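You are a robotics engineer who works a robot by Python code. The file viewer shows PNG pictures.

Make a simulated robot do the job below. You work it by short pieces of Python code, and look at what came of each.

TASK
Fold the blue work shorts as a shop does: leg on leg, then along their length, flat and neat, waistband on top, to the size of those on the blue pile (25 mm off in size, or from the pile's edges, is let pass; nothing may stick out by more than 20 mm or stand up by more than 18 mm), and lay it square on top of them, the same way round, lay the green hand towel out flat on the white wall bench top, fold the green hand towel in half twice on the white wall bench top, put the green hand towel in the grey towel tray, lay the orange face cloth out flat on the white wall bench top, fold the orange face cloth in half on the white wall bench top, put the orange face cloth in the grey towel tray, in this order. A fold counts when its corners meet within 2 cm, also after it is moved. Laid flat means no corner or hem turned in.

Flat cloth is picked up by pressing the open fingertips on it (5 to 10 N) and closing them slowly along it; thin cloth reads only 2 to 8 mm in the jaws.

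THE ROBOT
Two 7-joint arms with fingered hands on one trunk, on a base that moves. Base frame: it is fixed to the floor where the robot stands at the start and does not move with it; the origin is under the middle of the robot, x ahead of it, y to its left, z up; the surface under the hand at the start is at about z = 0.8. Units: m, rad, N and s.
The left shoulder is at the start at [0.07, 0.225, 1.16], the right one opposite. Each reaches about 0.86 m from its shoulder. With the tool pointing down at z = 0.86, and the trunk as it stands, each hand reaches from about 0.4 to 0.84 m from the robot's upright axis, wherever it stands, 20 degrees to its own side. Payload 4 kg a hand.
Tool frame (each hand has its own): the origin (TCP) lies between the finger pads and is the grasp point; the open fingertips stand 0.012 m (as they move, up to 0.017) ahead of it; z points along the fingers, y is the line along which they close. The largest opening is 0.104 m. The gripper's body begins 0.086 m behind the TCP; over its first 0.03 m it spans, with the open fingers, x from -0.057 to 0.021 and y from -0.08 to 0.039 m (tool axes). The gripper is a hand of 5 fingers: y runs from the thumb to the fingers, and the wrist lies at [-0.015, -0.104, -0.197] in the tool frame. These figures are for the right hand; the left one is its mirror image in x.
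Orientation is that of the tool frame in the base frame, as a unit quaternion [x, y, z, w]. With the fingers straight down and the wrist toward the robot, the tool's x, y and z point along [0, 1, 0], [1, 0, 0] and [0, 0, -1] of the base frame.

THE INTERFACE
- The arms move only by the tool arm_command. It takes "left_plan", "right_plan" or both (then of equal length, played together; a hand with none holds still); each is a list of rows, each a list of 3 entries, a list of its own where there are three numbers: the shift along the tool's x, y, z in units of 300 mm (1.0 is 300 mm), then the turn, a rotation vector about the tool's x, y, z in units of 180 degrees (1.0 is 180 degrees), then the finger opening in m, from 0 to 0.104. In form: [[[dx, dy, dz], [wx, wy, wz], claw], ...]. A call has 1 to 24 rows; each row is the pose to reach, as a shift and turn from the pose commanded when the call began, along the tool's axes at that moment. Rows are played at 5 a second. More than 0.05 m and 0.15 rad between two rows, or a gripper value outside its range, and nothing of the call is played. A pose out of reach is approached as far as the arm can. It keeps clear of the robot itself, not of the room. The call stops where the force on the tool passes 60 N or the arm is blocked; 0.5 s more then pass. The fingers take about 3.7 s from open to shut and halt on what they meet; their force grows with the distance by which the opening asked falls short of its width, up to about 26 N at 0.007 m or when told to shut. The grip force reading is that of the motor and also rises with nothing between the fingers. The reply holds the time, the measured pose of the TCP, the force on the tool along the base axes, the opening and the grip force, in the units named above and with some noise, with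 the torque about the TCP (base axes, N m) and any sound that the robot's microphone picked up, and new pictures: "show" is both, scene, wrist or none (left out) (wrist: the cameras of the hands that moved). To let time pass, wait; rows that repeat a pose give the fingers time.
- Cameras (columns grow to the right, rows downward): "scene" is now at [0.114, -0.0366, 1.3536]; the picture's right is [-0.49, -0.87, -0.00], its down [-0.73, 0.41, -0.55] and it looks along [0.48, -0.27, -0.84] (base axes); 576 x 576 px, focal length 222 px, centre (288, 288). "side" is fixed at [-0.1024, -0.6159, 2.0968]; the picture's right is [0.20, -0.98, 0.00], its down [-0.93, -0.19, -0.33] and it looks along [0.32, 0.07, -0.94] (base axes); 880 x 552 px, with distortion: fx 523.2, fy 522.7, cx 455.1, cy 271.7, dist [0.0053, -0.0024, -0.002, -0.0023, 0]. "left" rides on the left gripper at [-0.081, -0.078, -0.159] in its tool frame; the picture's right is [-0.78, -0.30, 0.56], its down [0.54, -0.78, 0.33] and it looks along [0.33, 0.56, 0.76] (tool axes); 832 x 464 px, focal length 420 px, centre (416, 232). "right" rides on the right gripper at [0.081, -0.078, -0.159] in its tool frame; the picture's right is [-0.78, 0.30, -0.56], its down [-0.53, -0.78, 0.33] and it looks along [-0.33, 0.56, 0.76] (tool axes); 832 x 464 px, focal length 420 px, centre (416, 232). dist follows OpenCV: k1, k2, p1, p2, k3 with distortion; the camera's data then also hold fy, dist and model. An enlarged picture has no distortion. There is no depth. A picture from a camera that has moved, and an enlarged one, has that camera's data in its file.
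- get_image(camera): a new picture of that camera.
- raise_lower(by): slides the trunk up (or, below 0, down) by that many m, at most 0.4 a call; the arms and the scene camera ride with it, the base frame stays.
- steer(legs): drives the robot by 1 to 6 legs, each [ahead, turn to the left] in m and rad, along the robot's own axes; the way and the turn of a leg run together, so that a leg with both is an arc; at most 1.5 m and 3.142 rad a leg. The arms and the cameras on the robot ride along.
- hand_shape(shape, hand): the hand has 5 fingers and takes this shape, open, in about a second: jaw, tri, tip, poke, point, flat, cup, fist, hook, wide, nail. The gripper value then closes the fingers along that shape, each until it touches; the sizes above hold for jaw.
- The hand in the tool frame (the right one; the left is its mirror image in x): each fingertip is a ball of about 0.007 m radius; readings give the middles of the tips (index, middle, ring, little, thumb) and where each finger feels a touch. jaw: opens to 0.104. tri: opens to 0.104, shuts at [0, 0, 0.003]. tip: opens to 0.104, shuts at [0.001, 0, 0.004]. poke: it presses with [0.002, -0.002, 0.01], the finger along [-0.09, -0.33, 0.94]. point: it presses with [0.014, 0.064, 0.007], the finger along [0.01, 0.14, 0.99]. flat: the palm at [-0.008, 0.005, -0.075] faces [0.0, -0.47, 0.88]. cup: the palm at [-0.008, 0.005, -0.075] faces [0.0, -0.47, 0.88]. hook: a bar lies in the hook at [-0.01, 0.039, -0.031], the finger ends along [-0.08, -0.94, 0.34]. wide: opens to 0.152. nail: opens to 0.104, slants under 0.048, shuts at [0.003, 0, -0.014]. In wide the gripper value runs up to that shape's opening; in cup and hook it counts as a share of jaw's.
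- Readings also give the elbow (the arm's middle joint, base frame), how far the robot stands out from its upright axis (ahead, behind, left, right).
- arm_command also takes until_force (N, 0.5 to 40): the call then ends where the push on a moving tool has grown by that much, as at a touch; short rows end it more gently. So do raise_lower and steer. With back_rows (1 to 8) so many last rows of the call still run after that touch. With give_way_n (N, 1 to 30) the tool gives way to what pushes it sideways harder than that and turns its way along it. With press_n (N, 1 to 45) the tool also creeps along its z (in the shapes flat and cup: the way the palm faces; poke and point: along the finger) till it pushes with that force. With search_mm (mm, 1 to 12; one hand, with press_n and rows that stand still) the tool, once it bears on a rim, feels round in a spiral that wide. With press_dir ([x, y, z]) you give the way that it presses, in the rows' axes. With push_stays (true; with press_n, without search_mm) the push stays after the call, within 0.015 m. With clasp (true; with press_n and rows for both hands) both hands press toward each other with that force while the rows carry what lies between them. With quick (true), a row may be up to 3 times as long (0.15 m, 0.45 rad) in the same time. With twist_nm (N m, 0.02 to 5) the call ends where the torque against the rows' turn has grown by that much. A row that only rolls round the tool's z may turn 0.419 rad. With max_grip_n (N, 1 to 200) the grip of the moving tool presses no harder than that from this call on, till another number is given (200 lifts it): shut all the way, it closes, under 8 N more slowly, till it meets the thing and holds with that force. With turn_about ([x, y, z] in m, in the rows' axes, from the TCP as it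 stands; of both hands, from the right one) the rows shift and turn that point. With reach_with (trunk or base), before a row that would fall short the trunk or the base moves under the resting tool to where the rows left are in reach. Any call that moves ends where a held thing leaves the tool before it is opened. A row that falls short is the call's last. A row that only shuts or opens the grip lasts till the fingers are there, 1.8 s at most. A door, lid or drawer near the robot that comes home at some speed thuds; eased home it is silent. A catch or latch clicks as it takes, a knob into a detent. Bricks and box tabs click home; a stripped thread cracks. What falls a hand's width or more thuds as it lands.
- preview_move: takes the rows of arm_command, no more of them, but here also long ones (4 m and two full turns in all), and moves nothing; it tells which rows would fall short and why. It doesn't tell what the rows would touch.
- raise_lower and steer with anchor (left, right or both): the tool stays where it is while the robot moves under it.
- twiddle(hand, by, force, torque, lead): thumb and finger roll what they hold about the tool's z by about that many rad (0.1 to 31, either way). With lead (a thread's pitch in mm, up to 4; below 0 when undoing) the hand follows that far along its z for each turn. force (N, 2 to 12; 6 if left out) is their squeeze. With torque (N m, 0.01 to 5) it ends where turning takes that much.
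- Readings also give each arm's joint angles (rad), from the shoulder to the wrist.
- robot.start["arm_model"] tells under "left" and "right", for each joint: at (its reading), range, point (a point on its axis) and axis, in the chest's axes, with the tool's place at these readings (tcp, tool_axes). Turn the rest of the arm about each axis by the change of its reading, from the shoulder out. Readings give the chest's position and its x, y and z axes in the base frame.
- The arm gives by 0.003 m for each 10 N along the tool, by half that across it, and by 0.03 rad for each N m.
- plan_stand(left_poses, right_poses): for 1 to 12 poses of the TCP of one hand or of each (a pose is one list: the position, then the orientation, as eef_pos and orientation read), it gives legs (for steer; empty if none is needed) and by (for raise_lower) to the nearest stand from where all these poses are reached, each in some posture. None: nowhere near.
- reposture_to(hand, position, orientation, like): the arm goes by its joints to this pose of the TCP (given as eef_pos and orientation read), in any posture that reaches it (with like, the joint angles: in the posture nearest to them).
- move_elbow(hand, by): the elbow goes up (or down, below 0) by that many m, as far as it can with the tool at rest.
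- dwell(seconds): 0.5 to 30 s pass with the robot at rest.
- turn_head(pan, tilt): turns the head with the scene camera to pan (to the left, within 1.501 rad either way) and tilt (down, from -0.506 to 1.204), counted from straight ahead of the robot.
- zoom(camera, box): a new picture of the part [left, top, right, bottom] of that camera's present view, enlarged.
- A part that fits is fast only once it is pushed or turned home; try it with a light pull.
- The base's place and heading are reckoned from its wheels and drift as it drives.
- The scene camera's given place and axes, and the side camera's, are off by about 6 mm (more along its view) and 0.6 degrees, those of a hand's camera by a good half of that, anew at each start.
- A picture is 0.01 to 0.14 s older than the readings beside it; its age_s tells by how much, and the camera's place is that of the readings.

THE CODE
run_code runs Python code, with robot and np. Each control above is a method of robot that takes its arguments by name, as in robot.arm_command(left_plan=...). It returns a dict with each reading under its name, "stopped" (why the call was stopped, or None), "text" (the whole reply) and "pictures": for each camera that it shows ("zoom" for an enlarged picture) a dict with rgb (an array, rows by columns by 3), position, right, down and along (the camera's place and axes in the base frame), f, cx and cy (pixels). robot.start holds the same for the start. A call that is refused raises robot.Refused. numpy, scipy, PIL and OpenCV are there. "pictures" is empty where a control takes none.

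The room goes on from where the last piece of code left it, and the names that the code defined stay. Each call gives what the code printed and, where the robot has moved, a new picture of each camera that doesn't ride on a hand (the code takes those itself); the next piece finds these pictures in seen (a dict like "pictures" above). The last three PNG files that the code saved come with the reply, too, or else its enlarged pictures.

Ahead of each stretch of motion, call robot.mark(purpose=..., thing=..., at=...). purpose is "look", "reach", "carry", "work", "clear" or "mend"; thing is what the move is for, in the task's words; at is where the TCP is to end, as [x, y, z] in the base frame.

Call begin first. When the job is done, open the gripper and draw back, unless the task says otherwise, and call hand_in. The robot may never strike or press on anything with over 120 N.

Request:
begin()

```text
The code runs in /workdir/runs/start0.
time_s: 0.0
left_eef_pos: [0.6052, -0.0858, 1.1477]
left_orientation: [0.707, 0.708, 0.0, 0.0]
left_force: [0.0, 0.0, 0.0]
left_torque: [0.0, 0.0, 0.0]
left_opening: 0.1037
left_gripper_force: 0.2
left_shape: jaw
left_fingertips: [[-0.0055, 0.059, 0.0026], [0.0114, 0.0587, 0.0047], [0.0284, 0.06, 0.0001], [0.0426, 0.0575, -0.0195], [-0.0004, -0.0588, 0.0017]]
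left_joint angles: [1.74, -0.037, -1.196, 1.182, 0.977, -1.714, 1.084]
left_elbow: [0.393, 0.194, 1.223]
right_eef_pos: [0.4254, -0.4386, 1.1194]
right_orientation: [0.707, 0.707, 0.0, 0.0]
right_force: [0.0, 0.0, 0.0]
right_torque: [0.0, 0.0, 0.0]
right_opening: 0.1037
right_gripper_force: 0.0
right_shape: jaw
right_fingertips: [[0.0063, 0.058, 0.0026], [-0.0108, 0.0593, 0.0046], [-0.0283, 0.0589, 0.0001], [-0.043, 0.0571, -0.0188], [0.0, -0.0589, 0.0016]]
right_joint angles: [0.323, 1.389, 0.361, 2.025, 1.431, -1.677, 0.386]
right_elbow: [0.104, -0.551, 1.116]
trunk travel left (down, up): [-0.655, 0.285]
robot x, y, heading: [0.0022, -0.003, -0.0]
stands out: [0.68, 0.27, 0.31, 0.62]
chest position: [0.0002, -0.0003, 1.1602]
chest axes: [[1.0, 0.0, -0.0002], [0.0, 1.0, 0.0002], [0.0002, -0.0002, 1.0]]
head pan, tilt: [-0.517, 0.993]
at 0 s; pictures: scene, side
```

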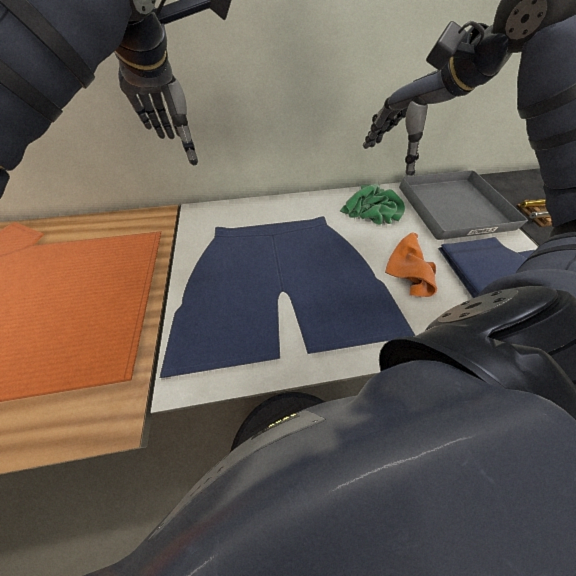

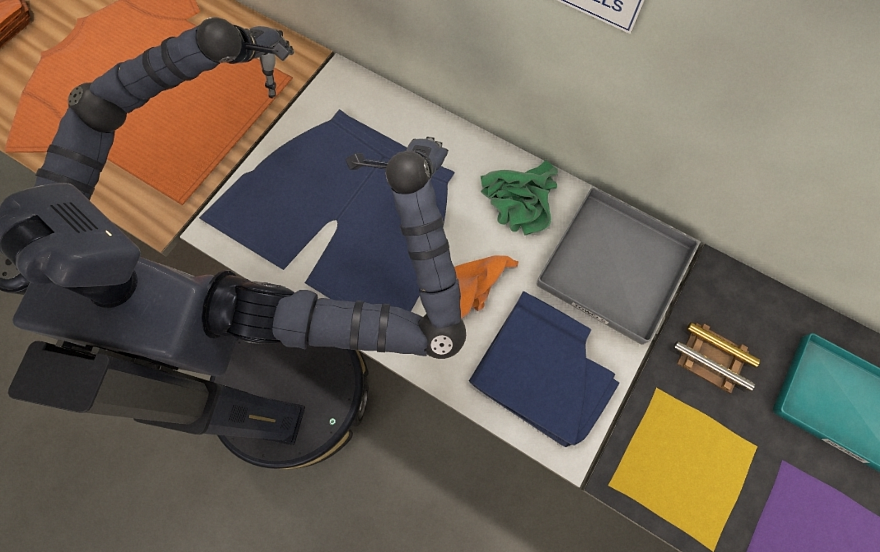

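```python
import numpy as np, cv2
from PIL import Image
print(robot.start.keys())
for k,v in robot.start['pictures'].items():
    print(k,{a:b for a,b in v.items() if a!='rgb'})
z1=robot.zoom(camera='side',box=[440,250,680,490])
print({a:b for a,b in z1['pictures']['zoom'].items() if a!='rgb'})
z2=robot.zoom(camera='side',box=[170,40,530,400])
z3=robot.zoom(camera='scene',box=[130,150,550,430])
print(robot.start['arm_model'])
```

```text
dict_keys(['stopped', 'text', 'time_s', 'left_eef_pos', 'left_orientation', 'left_force', 'left_torque', 'left_opening', 'left_gripper_force', 'left_shape', 'left_fingertips', 'left_joint angles', 'left_elbow', 'right_eef_pos', 'right_orientation', 'right_force', 'right_torque', 'right_opening', 'right_gripper_force', 'right_shape', 'right_fingertips', 'right_joint angles', 'right_elbow', 'trunk travel left (down, up)', 'robot x, y, heading', 'stands out', 'chest position', 'chest axes', 'head pan, tilt', 'pictures', 'arm_model'])
scene {'position': array([ 0.114 , -0.0366,  1.3536]), 'right': array([-4.941e-01, -8.694e-01, -1.000e-04]), 'down': array([-0.7282,  0.4139, -0.5464]), 'along': array([ 0.4751, -0.2699, -0.8376]), 'f': 222.2, 'cx': 288.0, 'cy': 288.0, 'age_s': 0.046}
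right {'position': array([ 0.3469, -0.3573,  1.2782]), 'right': array([ 0.2944, -0.777 ,  0.5563]), 'down': array([-0.7769, -0.5336, -0.334 ]), 'along': array([ 0.5565, -0.334 , -0.7608]), 'f': 420.3, 'cx': 416.0, 'cy': 232.0, 'age_s': 0.04}
left {'position': array([ 0.527 , -0.1671,  1.306 ]), 'right': array([-0.2949, -0.7761, -0.5574]), 'down': array([-0.7764,  0.5347, -0.3336]), 'along': array([ 0.5569,  0.3344, -0.7603]), 'f': 420.3, 'cx': 416.0, 'cy': 232.0, 'age_s': 0.029}
side {'position': array([-0.1024, -0.6159,  2.0968]), 'right': array([ 0.2015, -0.9795,  0.    ]), 'down': array([-0.9254, -0.1904, -0.3277]), 'along': array([ 0.321 ,  0.066 , -0.9448]), 'f': 523.2, 'cx': 455.1, 'cy': 271.7, 'fy': 522.7, 'dist': array([ 0.0053, -0.0024, -0.002 , -0.0023,  0.    ]), 'model': 'radial', 'age_s': 0.027}
{'position': array([-0.1024, -0.6159,  2.0968]), 'right': array([ 0.2015, -0.9795,  0.    ]), 'down': array([-0.9254, -0.1904, -0.3277]), 'along': array([ 0.321 ,  0.066 , -0.9448]), 'f': 1190.2, 'cx': 200.2, 'cy': 49.3, 'age_s': 0.027}
{'left': {'at': [1.74044, -0.03735, -1.19607, 1.18106, 0.97738, -1.71322, 1.08402], 'range': [[-1.15192, 2.96706], [-0.40143, 2.56563], [-2.56563, 2.56563], [0.03491, 2.51327], [-2.86234, 2.86234], [-2.00713, 2.00713], [-3.00197, 3.00197]], 'point': [[0.0698, 0.1553, 0.0], [0.0698, 0.2253, 0.0], [0.1673, 0.2216, 0.0168], [0.3929, 0.1944, 0.0629], [0.4402, 0.114, 0.1023], [0.5003, -0.0703, 0.185], [0.5334, -0.0703, 0.1411]], 'axis': [[0.0, -1.0, 0.0002], [-0.169, 0.0002, 0.9856], [-0.9849, 0.0373, -0.1689], [0.1438, -0.366, -0.9194], [-0.2852, 0.8744, -0.3926], [-0.7052, -0.4689, -0.5319], [-0.6021, -0.0002, 0.7984]], 'slides': [False, False, False, False, False, False, False], 'tcp': [0.6048, -0.0853, -0.0122], 'tool_axes': [[-0.0011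, 1.0, -0.0005], [1.0, 0.0011, 0.0003], [0.0003, -0.0005, -1.0]]}, 'right': {'at': [0.32358, 1.38911, 0.36216, 2.02423, 1.43065, -1.67691, 0.38554], 'range': [[-1.15192, 2.96706], [-0.40143, 2.56563], [-2.56563, 2.56563], [0.03491, 2.51327], [-2.86234, 2.86234], [-2.00713, 2.00713], [-3.00197, 3.00197]], 'point': [[0.0698, -0.1547, 0.0001], [0.0698, -0.2247, 0.0001], [0.0755, -0.3221, -0.0168], [0.1043, -0.5506, -0.0438], [0.1788, -0.5318, 0.0221], [0.3205, -0.4531, 0.1568], [0.3536, -0.4531, 0.1129]], 'axis': [[0.0, -1.0, 0.0002], [-0.9481, -0.0001, -0.3181], [0.0575, -0.9836, -0.1711], [-0.6284, -0.1688, 0.7594], [0.6722, 0.3734, 0.6393], [0.2998, -0.9268, 0.2261], [0.6019, -0.0001, -0.7986]], 'slides': [False, False, False, False, False, False, False], 'tcp': [0.425, -0.4381, -0.0404], 'tool_axes': [[0.0005, 1.0, 0.0003], [1.0, -0.0005, 0.0001], [0.0001, 0.0003, -1.0]]}}
at 0 s; pictures: 002_zoom.png, 003_zoom.png, 004_zoom.png
```

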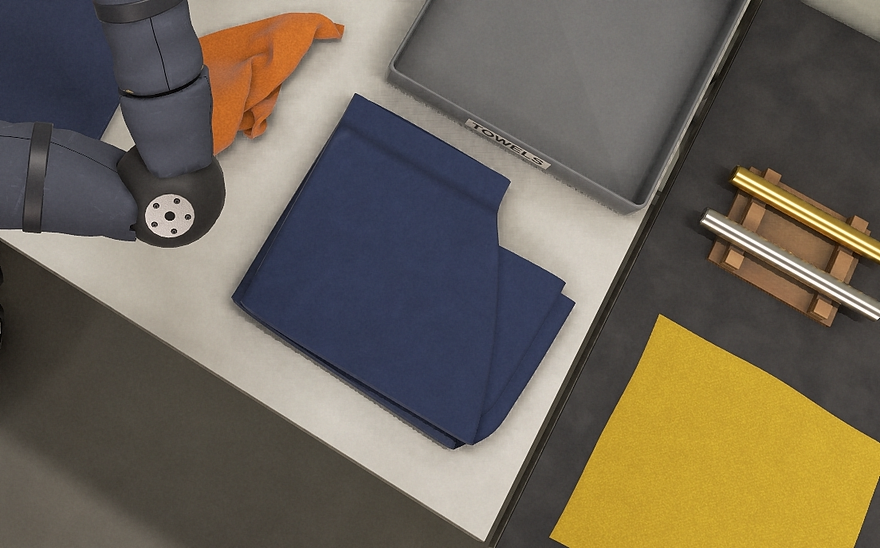

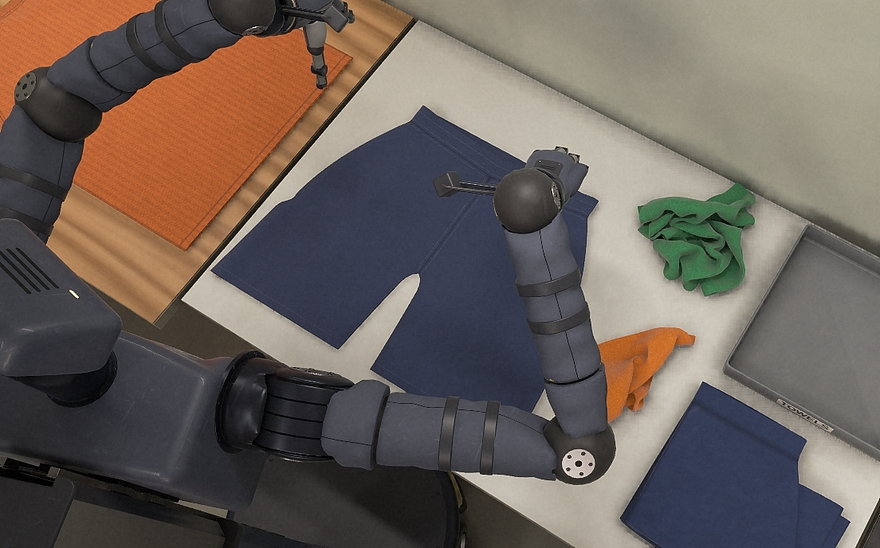

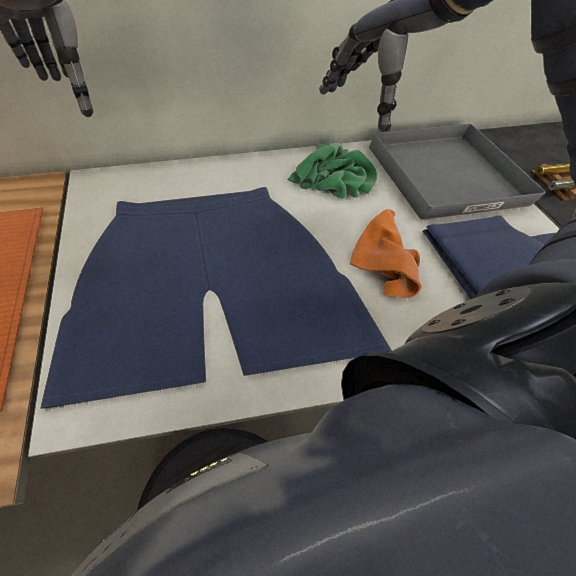

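```python
def ray(p,u,v):
    fx=p['f']; fy=p.get('fy',fx)
    x=(u-p['cx'])/fx; y=(v-p['cy'])/fy
    if 'dist' in p:
        K=np.array([[fx,0,p['cx']],[0,fy,p['cy']],[0,0,1.]])
        x,y=cv2.undistortPoints(np.array([[[u,v]]],float),K,np.array(p['dist'],float))[0,0]
    d=np.array(p['along'])+x*np.array(p['right'])+y*np.array(p['down'])
    return np.array(p['position']),d/np.linalg.norm(d)
def onz(p,u,v,z):
    o,d=ray(p,u,v); return o+d*(z-o[2])/d[2]
def proj(p,P):
    P=np.asarray(P,float)-np.array(p['position'])
    zz=P@np.array(p['along']); x=P@np.array(p['right'])/zz; y=P@np.array(p['down'])/zz
    if 'dist' in p:
        k1,k2,p1,p2,k3=p['dist']; r2=x*x+y*y; s=1+k1*r2+k2*r2**2+k3*r2**3
        x,y=x*s+2*p1*x*y+p2*(r2+2*x*x), y*s+p1*(r2+2*y*y)+2*p2*x*y
    u=p['cx']+p['f']*x; v=p['cy']+p.get('fy',p['f'])*y
    return np.stack([np.where(zz>0,u,-1e4),np.where(zz>0,v,-1e4)],-1)
def tri(*obs):
    A=np.zeros((3,3)); b=np.zeros(3); R=[]
    for p,u,v in obs:
        o,d=ray(p,u,v); M=np.eye(3)-np.outer(d,d); A+=M; b+=M@o; R.append((M,o))
    X=np.linalg.solve(A,b); return X,[np.linalg.norm(M@(X-o)) for M,o in R]
Z1,Z2,Z3=[z['pictures']['zoom'] for z in (z1,z2,z3)]
S0=robot.start['pictures']['side'];C0=robot.start['pictures']['scene']
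for n,a,b in [('benchFL',(182,299),(29,456)),('benchBL',(417,20),(70,171)),('hemLo',(212,270),(41,406)),('hemLi',(337,349),(205,381)),('hemRi',(371,370),(244,375)),('wL',(424,105),(118,201)),('wR',(599,200),(266,186)),('crotch',(417,274),(210,290)),('pile',(703,381),(427,225))]:
    print(n,tri((Z2,*a),(Z3,*b)), onz(Z2,*a,0.8).round(3),onz(Z3,*b,0.8).round(3))
print(onz(Z1,486,541,0.8), onz(S0,591,186,.8))
for k in ['left','right']:
    Image.fromarray(robot.start['pictures'][k]['rgb']).save(k+'.png')
```

```text
benchFL (array([0.2729707 , 0.17909118, 0.85632698]), [np.float64(0.002462843397863704), np.float64(0.0024628433978637534)]) [0.287 0.214 0.8  ] [0.294 0.204 0.8  ]
benchBL (array([ 0.92923203, -0.04077958,  0.83238485]), [np.float64(0.0019243086379552542), np.float64(0.0019243086379551971)]) [ 0.957 -0.024  0.8  ] [ 0.977 -0.042  0.8  ]
hemLo (array([0.3328152 , 0.14769942, 0.85907622]), [np.float64(0.002370506936239095), np.float64(0.0023705069362389107)]) [0.351 0.183 0.8  ] [0.362 0.171 0.8  ]
hemLi (array([ 0.24937371, -0.09216639,  0.82562926]), [np.float64(0.0033374743094749053), np.float64(0.0033374743094748784)]) [ 0.253 -0.082  0.8  ] [ 0.26  -0.095  0.8  ]
hemRi (array([ 0.22665355, -0.15721741,  0.81898612]), [np.float64(0.0031786791758142484), np.float64(0.003178679175814125)]) [ 0.228 -0.15   0.8  ] [ 0.234 -0.162  0.8  ]
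wL (array([ 0.73302868, -0.11229239,  0.84633932]), [np.float64(0.0005773964058619187), np.float64(0.000577396405861979)]) [ 0.765 -0.093  0.8  ] [ 0.789 -0.12   0.8  ]
wR (array([ 0.61321941, -0.46865805,  0.83104262]), [np.float64(0.001479287688080824), np.float64(0.0014792876880806384)]) [ 0.629 -0.466  0.8  ] [ 0.645 -0.494  0.8  ]
crotch (array([ 0.40638249, -0.18787993,  0.83031122]), [np.float64(0.001121845430167982), np.float64(0.0011218454301678326)]) [ 0.417 -0.178  0.8  ] [ 0.425 -0.197  0.8  ]
pile (array([ 0.30976545, -0.70621582,  0.84040269]), [np.float64(6.701740592685292e-05), np.float64(6.70174059269036e-05)]) [ 0.323 -0.709  0.8  ] [ 0.325 -0.759  0.8  ]
[-0.11790986 -0.91347047  0.8       ] [ 0.66151767 -0.84505237  0.8       ]
at 0 s; pictures: left.png, right.png
```

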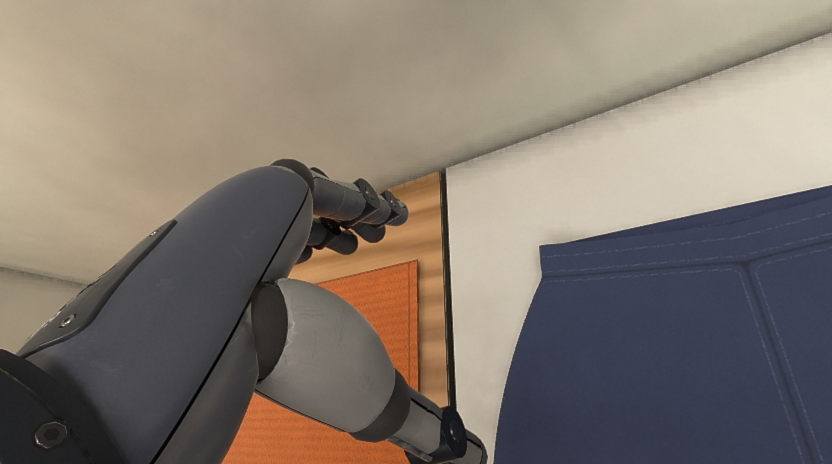

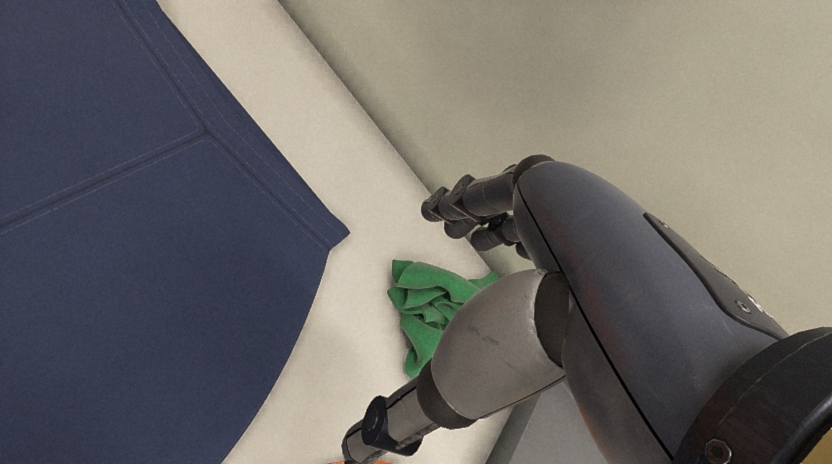

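```python
from scipy.optimize import least_squares
from scipy.spatial.transform import Rotation as Rot
L0=robot.start['pictures']['left'];R0=robot.start['pictures']['right']
def zm(cam,box): return robot.zoom(camera=cam,box=box)['pictures']['zoom']
def crop(p,u,v,r=20,s=6):
    M=np.array([[s,0,-(u-r)*s],[0,s,-(v-r)*s]],float)
    im=cv2.warpAffine(p['rgb'],M,(2*r*s,2*r*s),flags=cv2.INTER_CUBIC)
    cv2.drawMarker(im,(r*s,r*s),(255,0,0),cv2.MARKER_CROSS,14,1); return im
obs={'benchFL':[('side',Z2,182,299),('scene',Z3,29,456)],
'benchBL':[('side',Z2,417,20),('scene',Z3,70,171),('left',L0,446,169)],
'hemLo':[('side',Z2,212,270),('scene',Z3,41,406)],
'hemLi':[('side',Z2,337,349),('scene',Z3,205,381)],
'hemRi':[('side',Z2,371,370),('scene',Z3,244,375)],
'wL':[('side',Z2,424,105),('scene',Z3,118,201),('left',L0,539,246)],
'wR':[('side',Z2,599,200),('scene',Z3,266,186),('right',R0,350,233)],
'crotch':[('side',Z2,417,274),('scene',Z3,210,290)],
'seam':[('scene',Z3,197,213),('left',L0,748,264),('right',R0,205,133)]}
ims=[]
for n,o in obs.items():
    for c,p,u,v in o:
        im=crop(p,u,v,14,6); cv2.putText(im,n+' '+c,(2,12),0,0.45,(255,255,0),1); ims.append(im)
while len(ims)%6: ims.append(ims[0]*0)
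Image.fromarray(np.vstack([np.hstack(ims[i:i+6]) for i in range(0,len(ims),6)])).save('crops.png')
```

```text
at 0 s; pictures: crops.png
```

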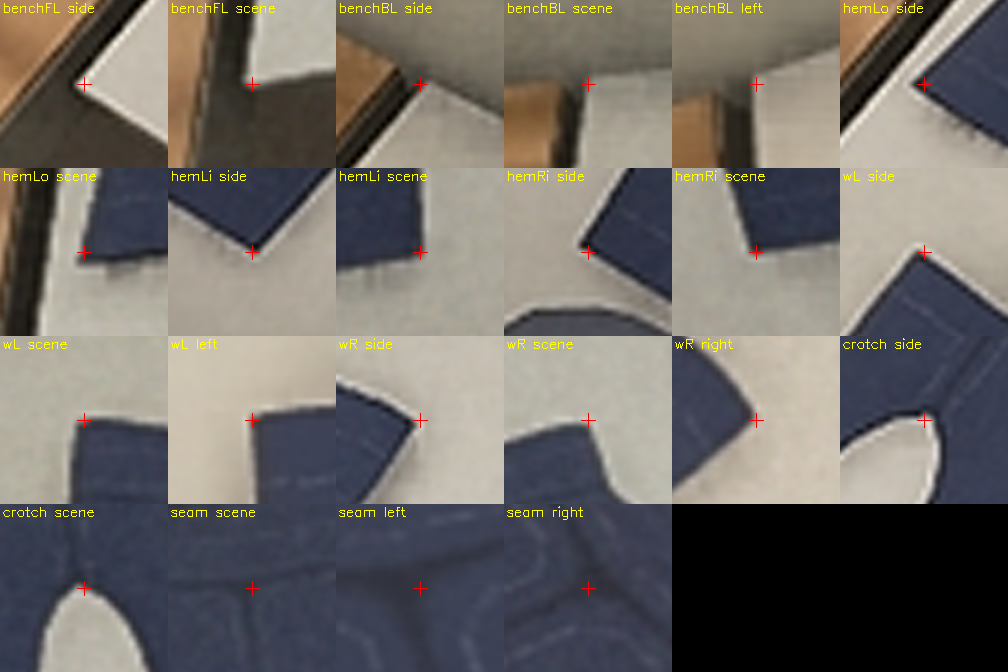

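```python
obs={'benchFL':[('side',Z2,180.3,299.3),('scene',Z3,27.8,456.6)],
'benchBL':[('side',Z2,417,19.5),('scene',Z3,69.7,170),('left',L0,445.8,168.3)],
'hemLo':[('side',Z2,210.5,270),('scene',Z3,40,408)],
'hemLi':[('side',Z2,337,349.6),('scene',Z3,205.6,381.7)],
'hemRi':[('side',Z2,369.7,369.3),('scene',Z3,243.8,375)],
'wL':[('side',Z2,423.3,104.8),('scene',Z3,117,200.7),('left',L0,538.8,245.2)],
'wR':[('side',Z2,598.5,200.3),('scene',Z3,266,186.6),('right',R0,350,233)],
'crotch':[('side',Z2,417.5,273.3),('scene',Z3,209.5,289.3)],
'seam':[('scene',Z3,196.5,212),('left',L0,747.5,262),('right',R0,205.5,131.5)]}
cams=['side','scene','left','right']
def corr(p,c):
    q=dict(p); R=Rot.from_rotvec(c[:3]).as_matrix()
    B=np.array([p['right'],p['down'],p['along']]).T
    B2=B@R
    q['right'],q['down'],q['along']=B2.T
    q['position']=np.array(p['position'])+B@c[3:]
    return q
names=list(obs)
dz={n:(0 if n.startswith('bench') else 0.004) for n in names}
def res(x):
    r=[]
    for i,n in enumerate(names):
        P=np.array([x[25+2*i],x[26+2*i],x[24]+dz[n]])
        for c,p,u,v in obs[n]:
            k=cams.index(c); r+=list((proj(corr(p,x[6*k:6*k+6]),P)-[u,v])/0.9)
    for k in range(4):
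        s=1 if k<2 else 0.55
        r+=list(x[6*k:6*k+3]/(np.radians(0.45)*s)); r+=list(x[6*k+3:6*k+6]/(np.array([.004,.004,.008])*s))
    return np.array(r)
x0=np.r_[np.zeros(24),0.83,np.concatenate([onz(obs[n][0][1],*obs[n][0][2:],0.83)[:2] for n in names])]
sol=least_squares(res,x0); x=sol.x
print(x[24],sol.cost, np.sqrt(np.linalg.inv(sol.jac.T@sol.jac)[24,24]))
CC={c:x[6*k:6*k+6] for k,c in enumerate(cams)}
for c in cams: print(c,np.degrees(CC[c][:3]).round(2),CC[c][3:].round(4))
PT={n:x[25+2*i:27+2*i] for i,n in enumerate(names)}
print(PT); print(res(x).round(1))
ZT=x[24]
```

```text
0.8068721451236261 7.479318311769795 0.005288263038274899
side [0.04 0.26 0.3 ] [-0.0006  0.0001 -0.0035]
scene [-0.5  -0.22 -0.19] [-0.0019 -0.001   0.0018]
left [-0.04  0.1  -0.12] [ 0.0008 -0.0005 -0.0016]
right [ 0.01 -0.09 -0.04] [-0.0007  0.     -0.0007]
{'benchFL': array([0.28950884, 0.20777932]), 'benchBL': array([ 0.9606578 , -0.03600335]), 'hemLo': array([0.35210719, 0.17373969]), 'hemLi': array([ 0.2533947 , -0.09015491]), 'hemRi': array([ 0.23038895, -0.15506337]), 'wL': array([ 0.76341787, -0.10387344]), 'wR': array([ 0.62575515, -0.47297749]), 'crotch': array([ 0.4183671 , -0.18726478]), 'seam': array([ 0.63506165, -0.26678825])}
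[ 0.2  0.5 -0.4 -0.2  0.6 -0.4  0.4 -0.5 -0.3  0.8 -0.   0.4 -0.2 -0.4
 -0.4 -0.2  0.4 -0.1 -0.4 -0.3  0.5 -0.1  0.4 -0.1 -0.9  2.3  0.2 -0.7
 -0.1 -0.1  0.5  0.1 -0.  -0.1 -0.1  0.1  0.  -0.3 -0.6 -0.4  0.2 -0.
 -0.1  0.1  0.1  0.6  0.7 -0.1  0.  -0.4 -1.1 -0.5 -0.4 -0.5 -0.2  0.2
 -0.2  0.4 -0.5  0.4 -0.2 -0.4  0.  -0.4 -0.2 -0.3  0.  -0.2]
at 0 s; pictures: none, as the robot has not moved
```

```python
ZT=0.805
TH=np.radians(-20.0)
EA=np.array([np.cos(TH),np.sin(TH),0]);EB=np.array([-np.sin(TH),np.cos(TH),0]);EZ=np.array([0,0,1.])
def W(a,b,z): return a*EA+b*EB+z*EZ
def AB(P): P=np.r_[P,0][:3] if len(P)==2 else np.asarray(P); return np.array([P@EA,P@EB,P[2]])
def topmap(p,a0,a1,b0,b1,z,s=1000,grid=0.05,fn=None):
    # up = +a, left = +b
    H=int(round((a1-a0)*s));Wd=int(round((b1-b0)*s))
    aa=a1-(np.arange(H))/s; bb=b1-(np.arange(Wd))/s
    P=aa[:,None,None]*EA+bb[None,:,None]*EB+z*EZ
    uv=proj(p,P).astype(np.float32)
    im=cv2.remap(p['rgb'],uv[...,0],uv[...,1],cv2.INTER_CUBIC)
    if grid:
        ov=im.copy()
        for a in np.arange(np.ceil(a0/grid-1e-6)*grid,a1,grid):
            y=int(round((a1-a)*s)); cv2.line(ov,(0,y),(Wd,y),(255,255,0),1)
        for b in np.arange(np.ceil(b0/grid-1e-6)*grid,b1,grid):
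            xx=int(round((b1-b)*s)); cv2.line(ov,(xx,0),(xx,H),(255,255,0),1)
        im=cv2.addWeighted(im,0.75,ov,0.25,0)
        for a in np.arange(np.ceil(a0/grid-1e-6)*grid,a1,grid):
            y=int(round((a1-a)*s)); cv2.putText(im,'%.2f'%a,(1,y+4),0,0.38,(255,0,0),1)
        for b in np.arange(np.ceil(b0/grid-1e-6)*grid,b1,grid):
            xx=int(round((b1-b)*s)); cv2.putText(im,'%.2f'%b,(xx-18,10),0,0.35,(255,0,0),1)
    if fn: Image.fromarray(im).save(fn)
    return im
def cs(p,c='side'): return corr(p,CC[c])
for n in PT: print(n,AB(PT[n]).round(3))
topmap(cs(S0),0.15,0.97,-1.0,0.35,ZT,900,fn='a.png')
topmap(cs(Z3,'scene'),0.15,0.97,-1.0,0.35,ZT,900,fn='b.png')
Zp=zm('side',[455,280,635,460])
topmap(cs(Zp),0.18,0.62,-0.95,-0.50,ZT+0.02,2000,fn='c.png');
```

```text
benchFL [0.201 0.294 0.   ]
benchBL [0.915 0.295 0.   ]
hemLo [0.271 0.284 0.   ]
hemLi [0.269 0.002 0.   ]
hemRi [ 0.27  -0.067  0.   ]
wL [0.753 0.163 0.   ]
wR [ 0.75 -0.23  0.  ]
crotch [ 0.457 -0.033  0.   ]
seam [ 0.688 -0.033  0.   ]
at 0 s; pictures: a.png, b.png, c.png
```

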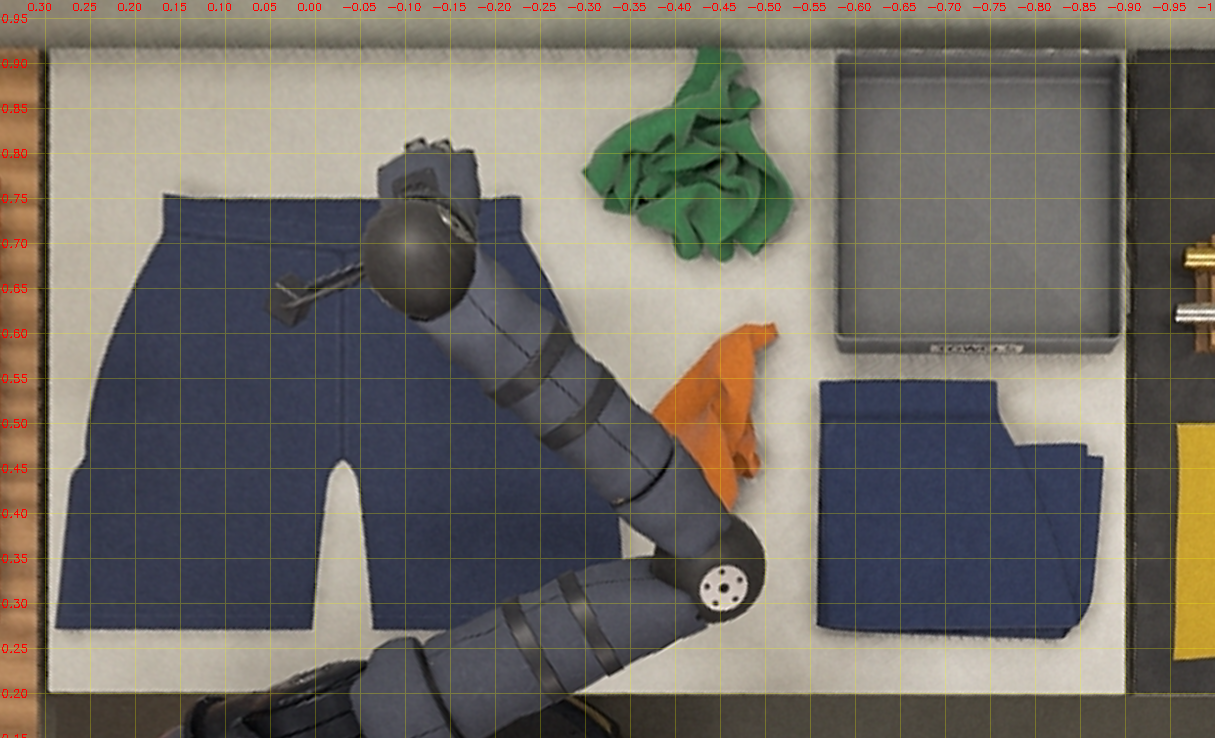

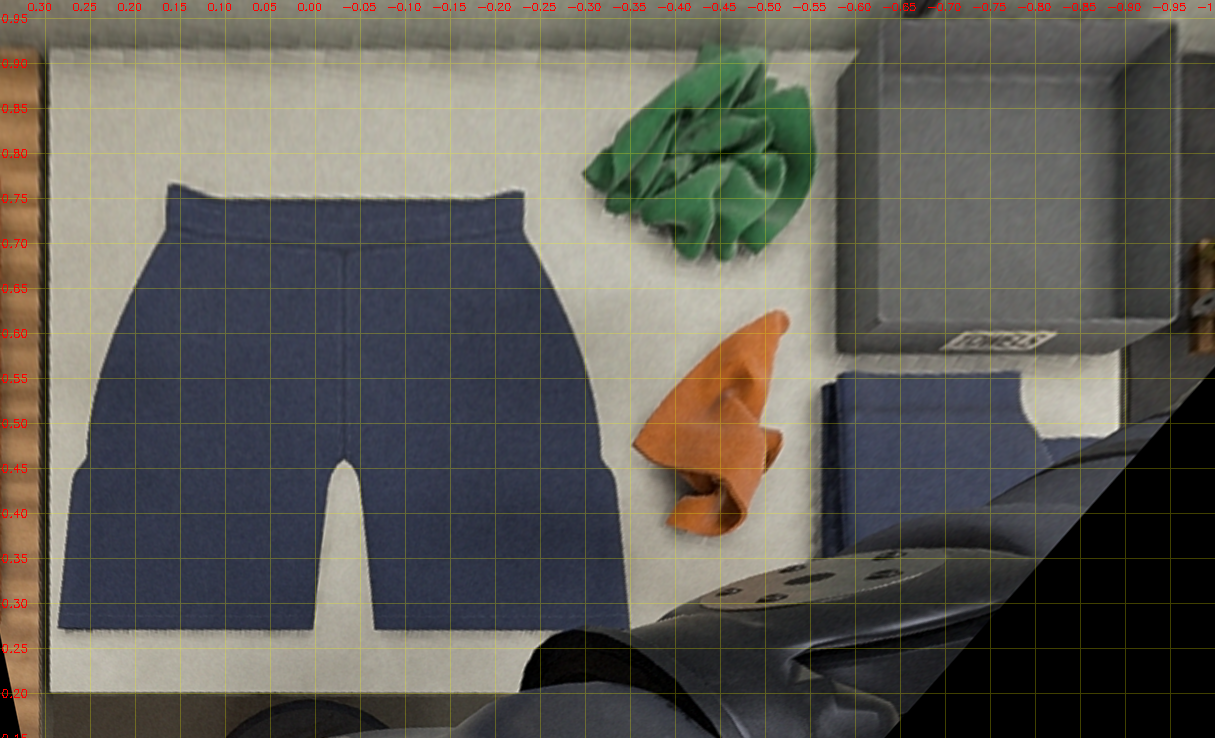

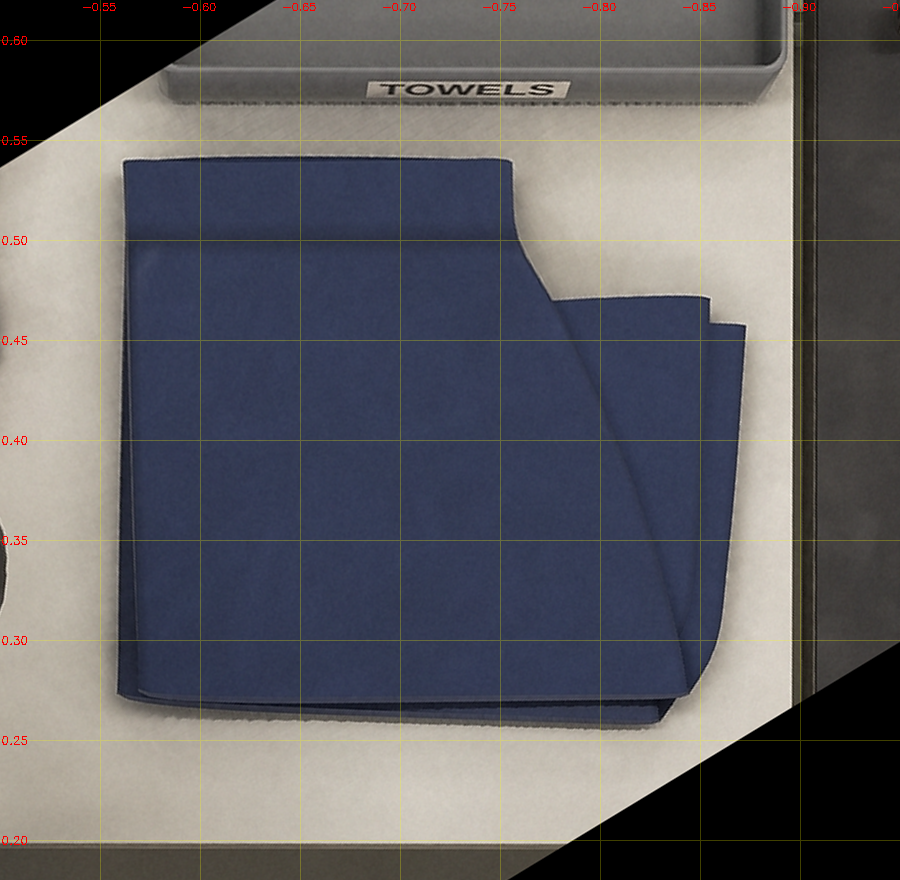

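```python
import time
from scipy.spatial.transform import Slerp
ST=dict(robot.start)
CMD={h:(np.array(ST[h+'_eef_pos']),Rot.from_quat(ST[h+'_orientation'])) for h in('left','right')}
def ori(yaw,tiltb=0,tilta=0):
    """tool z down, tool y at yaw (deg, from +a toward +b); then tilted: tiltb>0 fingers point toward +b, tilta>0 toward +a"""
    y=np.cos(np.radians(yaw))*EA+np.sin(np.radians(yaw))*EB; z=-EZ; x=np.cross(y,z)
    R=Rot.from_matrix(np.array([x,y,z]).T)
    return Rot.from_rotvec(EA*np.radians(tiltb))*Rot.from_rotvec(-EB*np.radians(tilta))*R
print(AB(ori(0,30,0).apply([0,0,1])),AB(ori(0,0,30).apply([0,0,1])))
def row(base,p,R,g):
    p0,R0=base
    return [list(map(float,R0.inv().apply(p-p0)/0.3)),list(map(float,(R0.inv()*R).as_rotvec()/np.pi)),float(g)]
def virt(stand,p,R,dz=0):
    # pose as seen if robot stood at stand=(a,b,heading rel. bench deg)
    x0,y0,h0=ST['robot x, y, heading']
    Rz=Rot.from_rotvec([0,0,h0-(TH+np.radians(stand[2]))])
    return Rz.apply(p-W(stand[0],stand[1],dz))+[x0,y0,0],Rz*R
def arc(a,b0,t,bc=-0.033,hs=0.75):
    r=b0-bc; return W(a,bc+r*np.cos(t),ZT+0.012+hs*r*np.sin(t))
def test(stand,near,yn,yf,dz=0,tf=0):
    far='left' if near=='right' else 'right'
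    pl={near:[],far:[]}
    for t in np.linspace(0,np.pi,9):
        pl[near].append(row(CMD[near],*virt(stand,arc(0.295,0.262,t),ori(yn,30*t/np.pi),dz),0.01))
        pl[far].append(row(CMD[far],*virt(stand,arc(0.725,0.145,t),ori(yf,30*t/np.pi,tf),dz),0.01))
    return robot.preview_move(left_plan=pl['left'],right_plan=pl['right'])
t0=time.time()
r=test((-0.05,-0.03,-15),'right',90,-90)
print(time.time()-t0,r)
```

```text
[-1.10127689e-16  5.00000000e-01 -8.66025404e-01] [ 5.00000000e-01  1.17111606e-16 -8.66025404e-01]
1.3448081016540527 {'stopped': None, 'text': 'left hand would fall short: row 1, 2, 3, 4, 5, 6, 7, 8, 9 (row 1: the arm is stretched; short by 0.057 m and 0.122 rad; no clear posture reaches the last pose from here; it does with the base 0.2 m ahead and 0.0 to the left; with reach_with the robot looks for a place from which the rows are in reach)\nright hand would fall short: row 1, 2, 3, 4 (row 1: joint 4 at its end (1 is at the shoulder); short by 0.608 m and 1.274 rad; another posture of the arm reaches the last pose; with reach_with the robot looks for a place from which the rows are in reach)\nleft fingertips at the last pose, as now bent (base frame): [[0.804, -0.026, 0.786], [0.821, -0.022, 0.784], [0.838, -0.02, 0.787], [0.854, -0.023, 0.805], [0.784, 0.073, 0.845]]\nright fingertips at the last pose, as now bent (base frame): [[0.393, -0.153, 0.844], [0.409, -0.147, 0.843], [0.426, -0.145, 0.847], [0.444, -0.152, 0.862], [0.425, -0.25, 0.786]]', 'left hand would fall short': 'row 1, 2, 3, 4, 5, 6, 7, 8, 9 (row 1: the arm is stretched; short by 0.057 m and 0.122 rad; no clear posture reaches the last pose from here; it does with the base 0.2 m ahead and 0.0 to the left; with reach_with the robot looks for a place from which the rows are in reach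)', 'right hand would fall short': 'row 1, 2, 3, 4 (row 1: joint 4 at its end (1 is at the shoulder); short by 0.608 m and 1.274 rad; another posture of the arm reaches the last pose; with reach_with the robot looks for a place from which the rows are in reach)', 'left fingertips at the last pose, as now bent (base frame)': [[0.804, -0.026, 0.786], [0.821, -0.022, 0.784], [0.838, -0.02, 0.787], [0.854, -0.023, 0.805], [0.784, 0.073, 0.845]], 'right fingertips at the last pose, as now bent (base frame)': [[0.393, -0.153, 0.844], [0.409, -0.147, 0.843], [0.426, -0.145, 0.847], [0.444, -0.152, 0.862], [0.425, -0.25, 0.786]], 'pictures': {}}
at 0 s; pictures: scene, side
```

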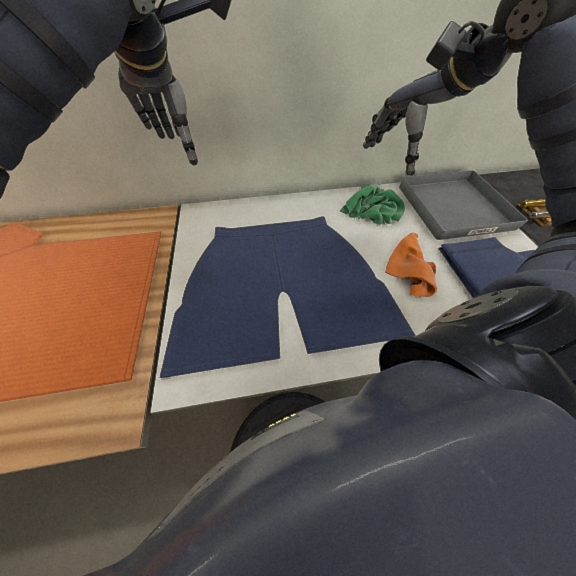

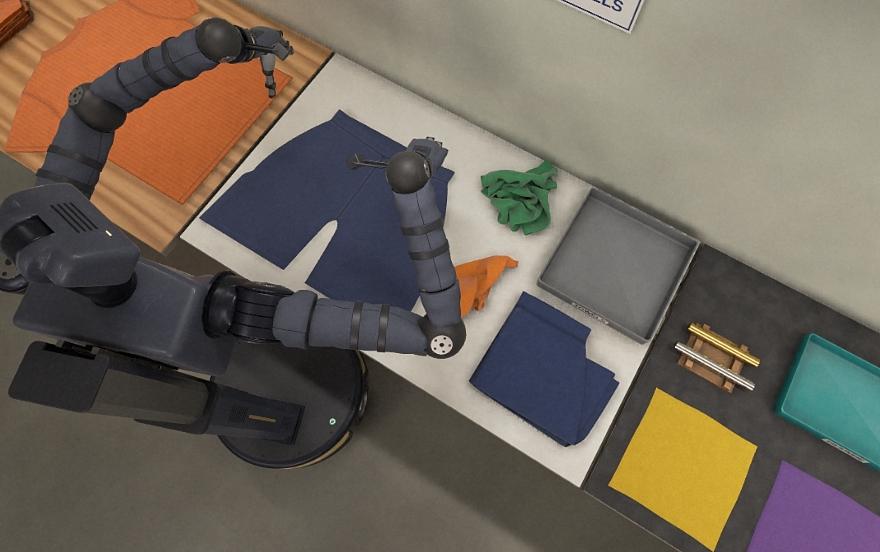

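```python
AM=robot.start['arm_model']
MD={}
for h in AM:
    m=AM[h]; MD[h]=dict(at=np.array(m['at']),lo=np.array(m['range'])[:,0],hi=np.array(m['range'])[:,1],pt=np.array(m['point']),ax=np.array([np.array(a)/np.linalg.norm(a) for a in m['axis']]),tcp=np.array(m['tcp']),R=Rot.from_matrix(np.array(m['tool_axes']).T).as_matrix())
def rod(a,t):
    K=np.array([[0,-a[2],a[1]],[a[2],0,-a[0]],[-a[1],a[0],0]]); return np.eye(3)+np.sin(t)*K+(1-np.cos(t))*K@K
def fk(h,q):
    m=MD[h]; R=np.eye(3); t=np.zeros(3); P=[];A=[]
    for i in range(7):
        P.append(R@m['pt'][i]+t); A.append(R@m['ax'][i])
        Ri=rod(m['ax'][i],q[i]-m['at'][i]); t=t+R@(m['pt'][i]-Ri@m['pt'][i]); R=R@Ri
    return R@m['tcp']+t,R@m['R'],np.array(P),np.array(A)
def boxd(P,c,hw):
    d=np.abs(P-c)-hw; return np.linalg.norm(np.maximum(d,0),axis=-1)+np.minimum(d.max(-1),0)
def spheres(h,q):
    p,R,P,A=fk(h,q); s=1 if h=='right' else -1
    S=[];r=[]
    for t in (0.4,0.7,1): S.append(P[1]+t*(P[3]-P[1])); r.append(0.058)
    for t in (0.25,0.5,0.75,1): S.append(P[3]+t*(P[5]-P[3])); r.append(0.05)
    S.append(P[6]); r.append(0.045)
    for v,rr in (([-0.016*s,-0.06,-0.145],0.04),([-0.016*s,-0.02,-0.095],0.045),([-0.016*s,0.01,-0.04],0.04),([0.081*s,-0.085,-0.165],0.035)):
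        S.append(p+R@np.array(v)); r.append(rr)
    return np.array(S),np.array(r)
def bodyclear(h,q):
    S,r=spheres(h,q)
    d1=boxd(S,np.array([0.03,0,-0.08]),np.array([0.11,0.14,0.17]))-r
    d2=boxd(S,np.array([0.05,0,0.2]),np.array([0.09,0.08,0.1]))-r
    return np.minimum(d1,d2)
def ik(h,p,R,q0,it=60):
    m=MD[h]; q=np.array(q0,float); mid=(m['lo']+m['hi'])/2; rg=(m['hi']-m['lo'])/2
    for k in range(it):
        pp,RR,P,A=fk(h,q)
        e=np.r_[p-pp,0.3*Rot.from_matrix(R@RR.T).as_rotvec()]
        J=np.vstack([np.cross(A,pp-P).T,0.3*A.T])
        Ji=J.T@np.linalg.inv(J@J.T+1e-4*np.eye(6))
        u=(q-mid)/rg
        dq=Ji@e+(np.eye(7)-Ji@J)@(-0.15*u**5)*(k<it-10)
        n=np.abs(dq).max()
        if n>0.3: dq*=0.3/n
        q=np.clip(q+dq,m['lo']+0.02,m['hi']-0.02)
        if np.linalg.norm(e)<3e-4 and k>6: break
    pp,RR,P,A=fk(h,q)
    return q,np.linalg.norm(np.r_[p-pp,0.3*Rot.from_matrix(R@RR.T).as_rotvec()])
def inchest(stand,p,R):
    Rz=Rot.from_rotvec([0,0,-(TH+np.radians(stand[2]))])
    return Rz.apply(p-W(stand[0],stand[1],stand[3])),(Rz*R).as_matrix()
def track(h,stand,poses,q0=None):
    q=MD[h]['at'] if q0 is None else q0; Q=[];E=[]
    for p,R in poses:
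        q,e=ik(h,*inchest(stand,p,R),q,40); Q.append(q);E.append(e)
    return np.array(Q),np.array(E)
def armclear(ql,qr):
    A,ra=spheres('left',ql);B,rb=spheres('right',qr)
    return (np.linalg.norm(A[:,None]-B[None],axis=-1)-ra[:,None]-rb[None]).min()
import os; print(os.cpu_count())
t0=time.time()
ts=np.linspace(0,np.pi,7)
out=[]
for near in('left','right'):
  far='left' if near=='right' else 'right'
  for sa in(-0.1,-0.03,0.04):
    for sb in(-0.3,-0.15,0,0.15):
      for hd in ((20,0,40) if near=='left' else (-20,0,-40)):
        stand=(sa,sb,hd,1.16)
        best={}
        for h,a,b0,yaws in((far,0.725,0.145,(90,-90)),(near,0.295,0.262,(90,-90))):
            c=[]
            for yw in yaws:
                Q,E=track(h,stand,[(arc(a,b0,t),ori(yw,20*t/np.pi,25 if h==far else 0)) for t in ts])
                c.append((round(E.max(),3),-round(min(bodyclear(h,q).min() for q in Q),3),yw,Q))
            c.sort(key=lambda v:v[:2]); best[h]=c[0]
            if c[0][0]>0.01: break
        else:
            out.append((near,stand,best[near][:3],best[far][:3],round(min(armclear(a,b) for a,b in zip(best['left'][3],best['right'][3])),3)))
    if time.time()-t0>100: print('cut');break
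for o in out: print(o)
print(time.time()-t0)
```

```text
2
('right', (0.04, 0.15, -40, 1.16), (np.float64(0.0), np.float64(0.043), 90), (np.float64(0.0), np.float64(-0.05), -90), np.float64(0.105))
8.96533751487732
at 0 s; pictures: none, as the robot has not moved
```

```python
def ori2(yaw,roll=0,pitch=0):
    """tool y at yaw; roll about tool y (deg; >0 lifts the tool's +x... ), pitch about tool x"""
    return ori(yaw)*Rot.from_rotvec([np.radians(pitch),0,0])*Rot.from_rotvec([0,np.radians(roll),0])
print(AB(ori2(-90,20).apply([0,0,1])),AB(ori2(90,20).apply([0,0,1])),AB(ori2(0,0,20).apply([0,0,1])))
t0=time.time()
out=[]
ts=np.linspace(0,np.pi,7)
for sa in(-0.12,-0.06,0.0):
  for sb in(-0.1,0,0.1):
    for hd in (-10,-25,-40):
      for sz in (1.16,):
        stand=(sa,sb,hd,sz)
        Ql,El=track('left',stand,[(arc(0.715,0.145,t),ori(-65-20*t/np.pi,0*t/np.pi,35)) for t in ts])
        Qr,Er=track('right',stand,[(arc(0.30,0.262,t),ori(65+40*t/np.pi,20*t/np.pi,0)) for t in ts])
        print(stand,El.max().round(3),Er.max().round(3),np.array([bodyclear('right',q).min() for q in Qr]).round(2),min(bodyclear('left',q).min() for q in Ql).round(2),round(min(armclear(a,b) for a,b in zip(Ql,Qr)),3))
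print(time.time()-t0)
```

```text
[ 3.42020143e-01  7.81757863e-18 -9.39692621e-01] [-3.42020143e-01  1.82641310e-17 -9.39692621e-01] [-3.42020143e-01 -6.16548638e-17 -9.39692621e-01]
(-0.12, -0.1, -10, 1.16) 0.062 0.228 [-0.01 -0.    0.02  0.07  0.1   0.12  0.12] 0.02 0.021
(-0.12, -0.1, -25, 1.16) 0.0 0.362 [-0.02 -0.   -0.    0.03  0.07  0.08  0.08] 0.08 0.082
(-0.12, -0.1, -40, 1.16) 0.0 0.46 [-0.03 -0.01 -0.   -0.    0.03  0.04  0.03] 0.12 0.111
(-0.12, 0, -10, 1.16) 0.08 0.002 [-0.02  0.01  0.05  0.09  0.12  0.13  0.12] 0.01 0.013
(-0.12, 0, -25, 1.16) 0.033 0.186 [-0.02 -0.    0.02  0.06  0.08  0.09  0.08] 0.04 0.085
(-0.12, 0, -40, 1.16) 0.0 0.312 [-0.03 -0.01 -0.    0.02  0.05  0.05  0.02] 0.11 0.126
(-0.12, 0.1, -10, 1.16) 0.185 0.0 [0.02 0.04 0.07 0.11 0.13 0.13 0.12] -0.0 0.054
(-0.12, 0.1, -25, 1.16) 0.072 0.0 [-0.02  0.01  0.04  0.07  0.1   0.1   0.07] 0.03 0.083
(-0.12, 0.1, -40, 1.16) 0.01 0.157 [-0.02 -0.    0.01  0.04  0.06  0.04  0.05] 0.06 0.113
(-0.06, -0.1, -10, 1.16) 0.0 0.197 [-0.02 -0.    0.02  0.07  0.11  0.13  0.13] 0.05 0.044
(-0.06, -0.1, -25, 1.16) 0.034 0.323 [-0.03 -0.01 -0.    0.04  0.08  0.1   0.09] 0.09 0.057
(-0.06, -0.1, -40, 1.16) 0.099 0.405 [-0.07 -0.03 -0.    0.01  0.05  0.06  0.05] 0.12 0.106
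(-0.06, 0, -10, 1.16) 0.044 0.0 [-0.02  0.01  0.05  0.09  0.13  0.14  0.14] 0.02 0.046
(-0.06, 0, -25, 1.16) 0.051 0.141 [-0.02 -0.01  0.02  0.07  0.1   0.11  0.1 ] 0.07 0.066
(-0.06, 0, -40, 1.16) 0.0 0.254 [-0.03 -0.01 -0.    0.04  0.06  0.07  0.06] 0.11 0.082
(-0.06, 0.1, -10, 1.16) 0.125 0.0 [0.02 0.04 0.08 0.12 0.14 0.15 0.14] -0.01 0.111
(-0.06, 0.1, -25, 1.16) 0.029 0.0 [-0.01  0.01  0.05  0.09  0.11  0.11  0.1 ] 0.02 0.1
(-0.06, 0.1, -40, 1.16) 0.0 0.091 [-0.03 -0.01  0.02  0.05  0.07  0.07  0.04] 0.09 0.097
(0.0, -0.1, -10, 1.16) 0.0 0.183 [-0.03 -0.01  0.01  0.04  0.08  0.14  0.14] 0.06 0.047
(0.0, -0.1, -25, 1.16) 0.0 0.289 [-0.03 -0.01 -0.    0.03  0.09  0.11  0.11] 0.1 0.052
(0.0, -0.1, -40, 1.16) 0.04 0.343 [-0.07 -0.07 -0.    0.01  0.06  0.08  0.07] 0.12 0.099
(0.0, 0, -10, 1.16) 0.0 0.0 [-0.02  0.    0.02  0.06  0.14  0.15  0.15] 0.03 0.058
(0.0, 0, -25, 1.16) 0.0 0.108 [-0.03 -0.01 -0.    0.07  0.11  0.12  0.12] 0.08 0.068
(0.0, 0, -40, 1.16) 0.11 0.196 [-0.06 -0.02 -0.02  0.04  0.07  0.09  0.08] 0.1 0.068
(0.0, 0.1, -10, 1.16) 0.068 0.0 [-0.01  0.01  0.04  0.09  0.15  0.16  0.15] -0.0 0.116
(0.0, 0.1, -25, 1.16) 0.0 0.0 [-0.01 -0.02  0.04  0.09  0.12  0.13  0.12] 0.05 0.105
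(0.0, 0.1, -40, 1.16) 0.0 0.035 [-0.03 -0.01  0.03  0.07  0.09  0.09  0.08] 0.1 0.086
1.5157318115234375
at 0 s; pictures: none, as the robot has not moved
```

```python
def pv(stand,L,Rr,g=0.01,dz=0,show=True):
    kw={}
    if L: kw['left_plan']=[row(CMD['left'],*virt(stand,p,R,dz),g) for p,R in L]
    if Rr: kw['right_plan']=[row(CMD['right'],*virt(stand,p,R,dz),g) for p,R in Rr]
    r=robot.preview_move(**kw)
    t='\n'.join(l[:330] for l in r['text'].split('\n') if 'fingertips' not in l)
    if show: print(stand,dz,t)
    return t
ts=np.linspace(0,np.pi,9)
for stand in[(0,0,-5),(0,0,-10),(0,0,-15),(-0.04,0.0,-10)]:
  for y0 in (70,):
    L=[(W(0.715,0.145,1.0),ori(-50,0,30))]+[(arc(0.715,0.145,t),ori(-70-15*t/np.pi,0*t/np.pi,30)) for t in ts]
    Rr=[(W(0.40,-0.05,1.0),ori(50))]+[(arc(0.305,0.255,t),ori(y0+30*t/np.pi,20*t/np.pi,0)) for t in ts]
    pv(stand,L,Rr)
```

```text
(0, 0, -5) 0 left hand would fall short: row 10 (row 10: the arm would meet the robot's body; short by 0.019 m and 0.017 rad; the last pose is in reach with the trunk moved by -0.05 m; with reach_with the robot looks for a place from which the rows are in reach)
(0, 0, -10) 0 right hand would fall short: row 2 (row 2: the arm would meet the robot's body; short by 0.007 m and 0.0 rad; another posture of the arm reaches the last pose; with reach_with the robot looks for a place from which the rows are in reach)
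(0, 0, -15) 0 right hand would fall short: row 2, 3 (row 2: the arm would meet the robot's body; short by 0.035 m and 0.035 rad; another posture of the arm reaches the last pose; with reach_with the robot looks for a place from which the rows are in reach)
(-0.04, 0.0, -10) 0 left hand would fall short: row 10 (row 10: the arm is stretched; short by 0.053 m and 0.035 rad; the last pose is in reach with the trunk moved by -0.15 m; with reach_with the robot looks for a place from which the rows are in reach)
at 0 s; pictures: scene, side
```

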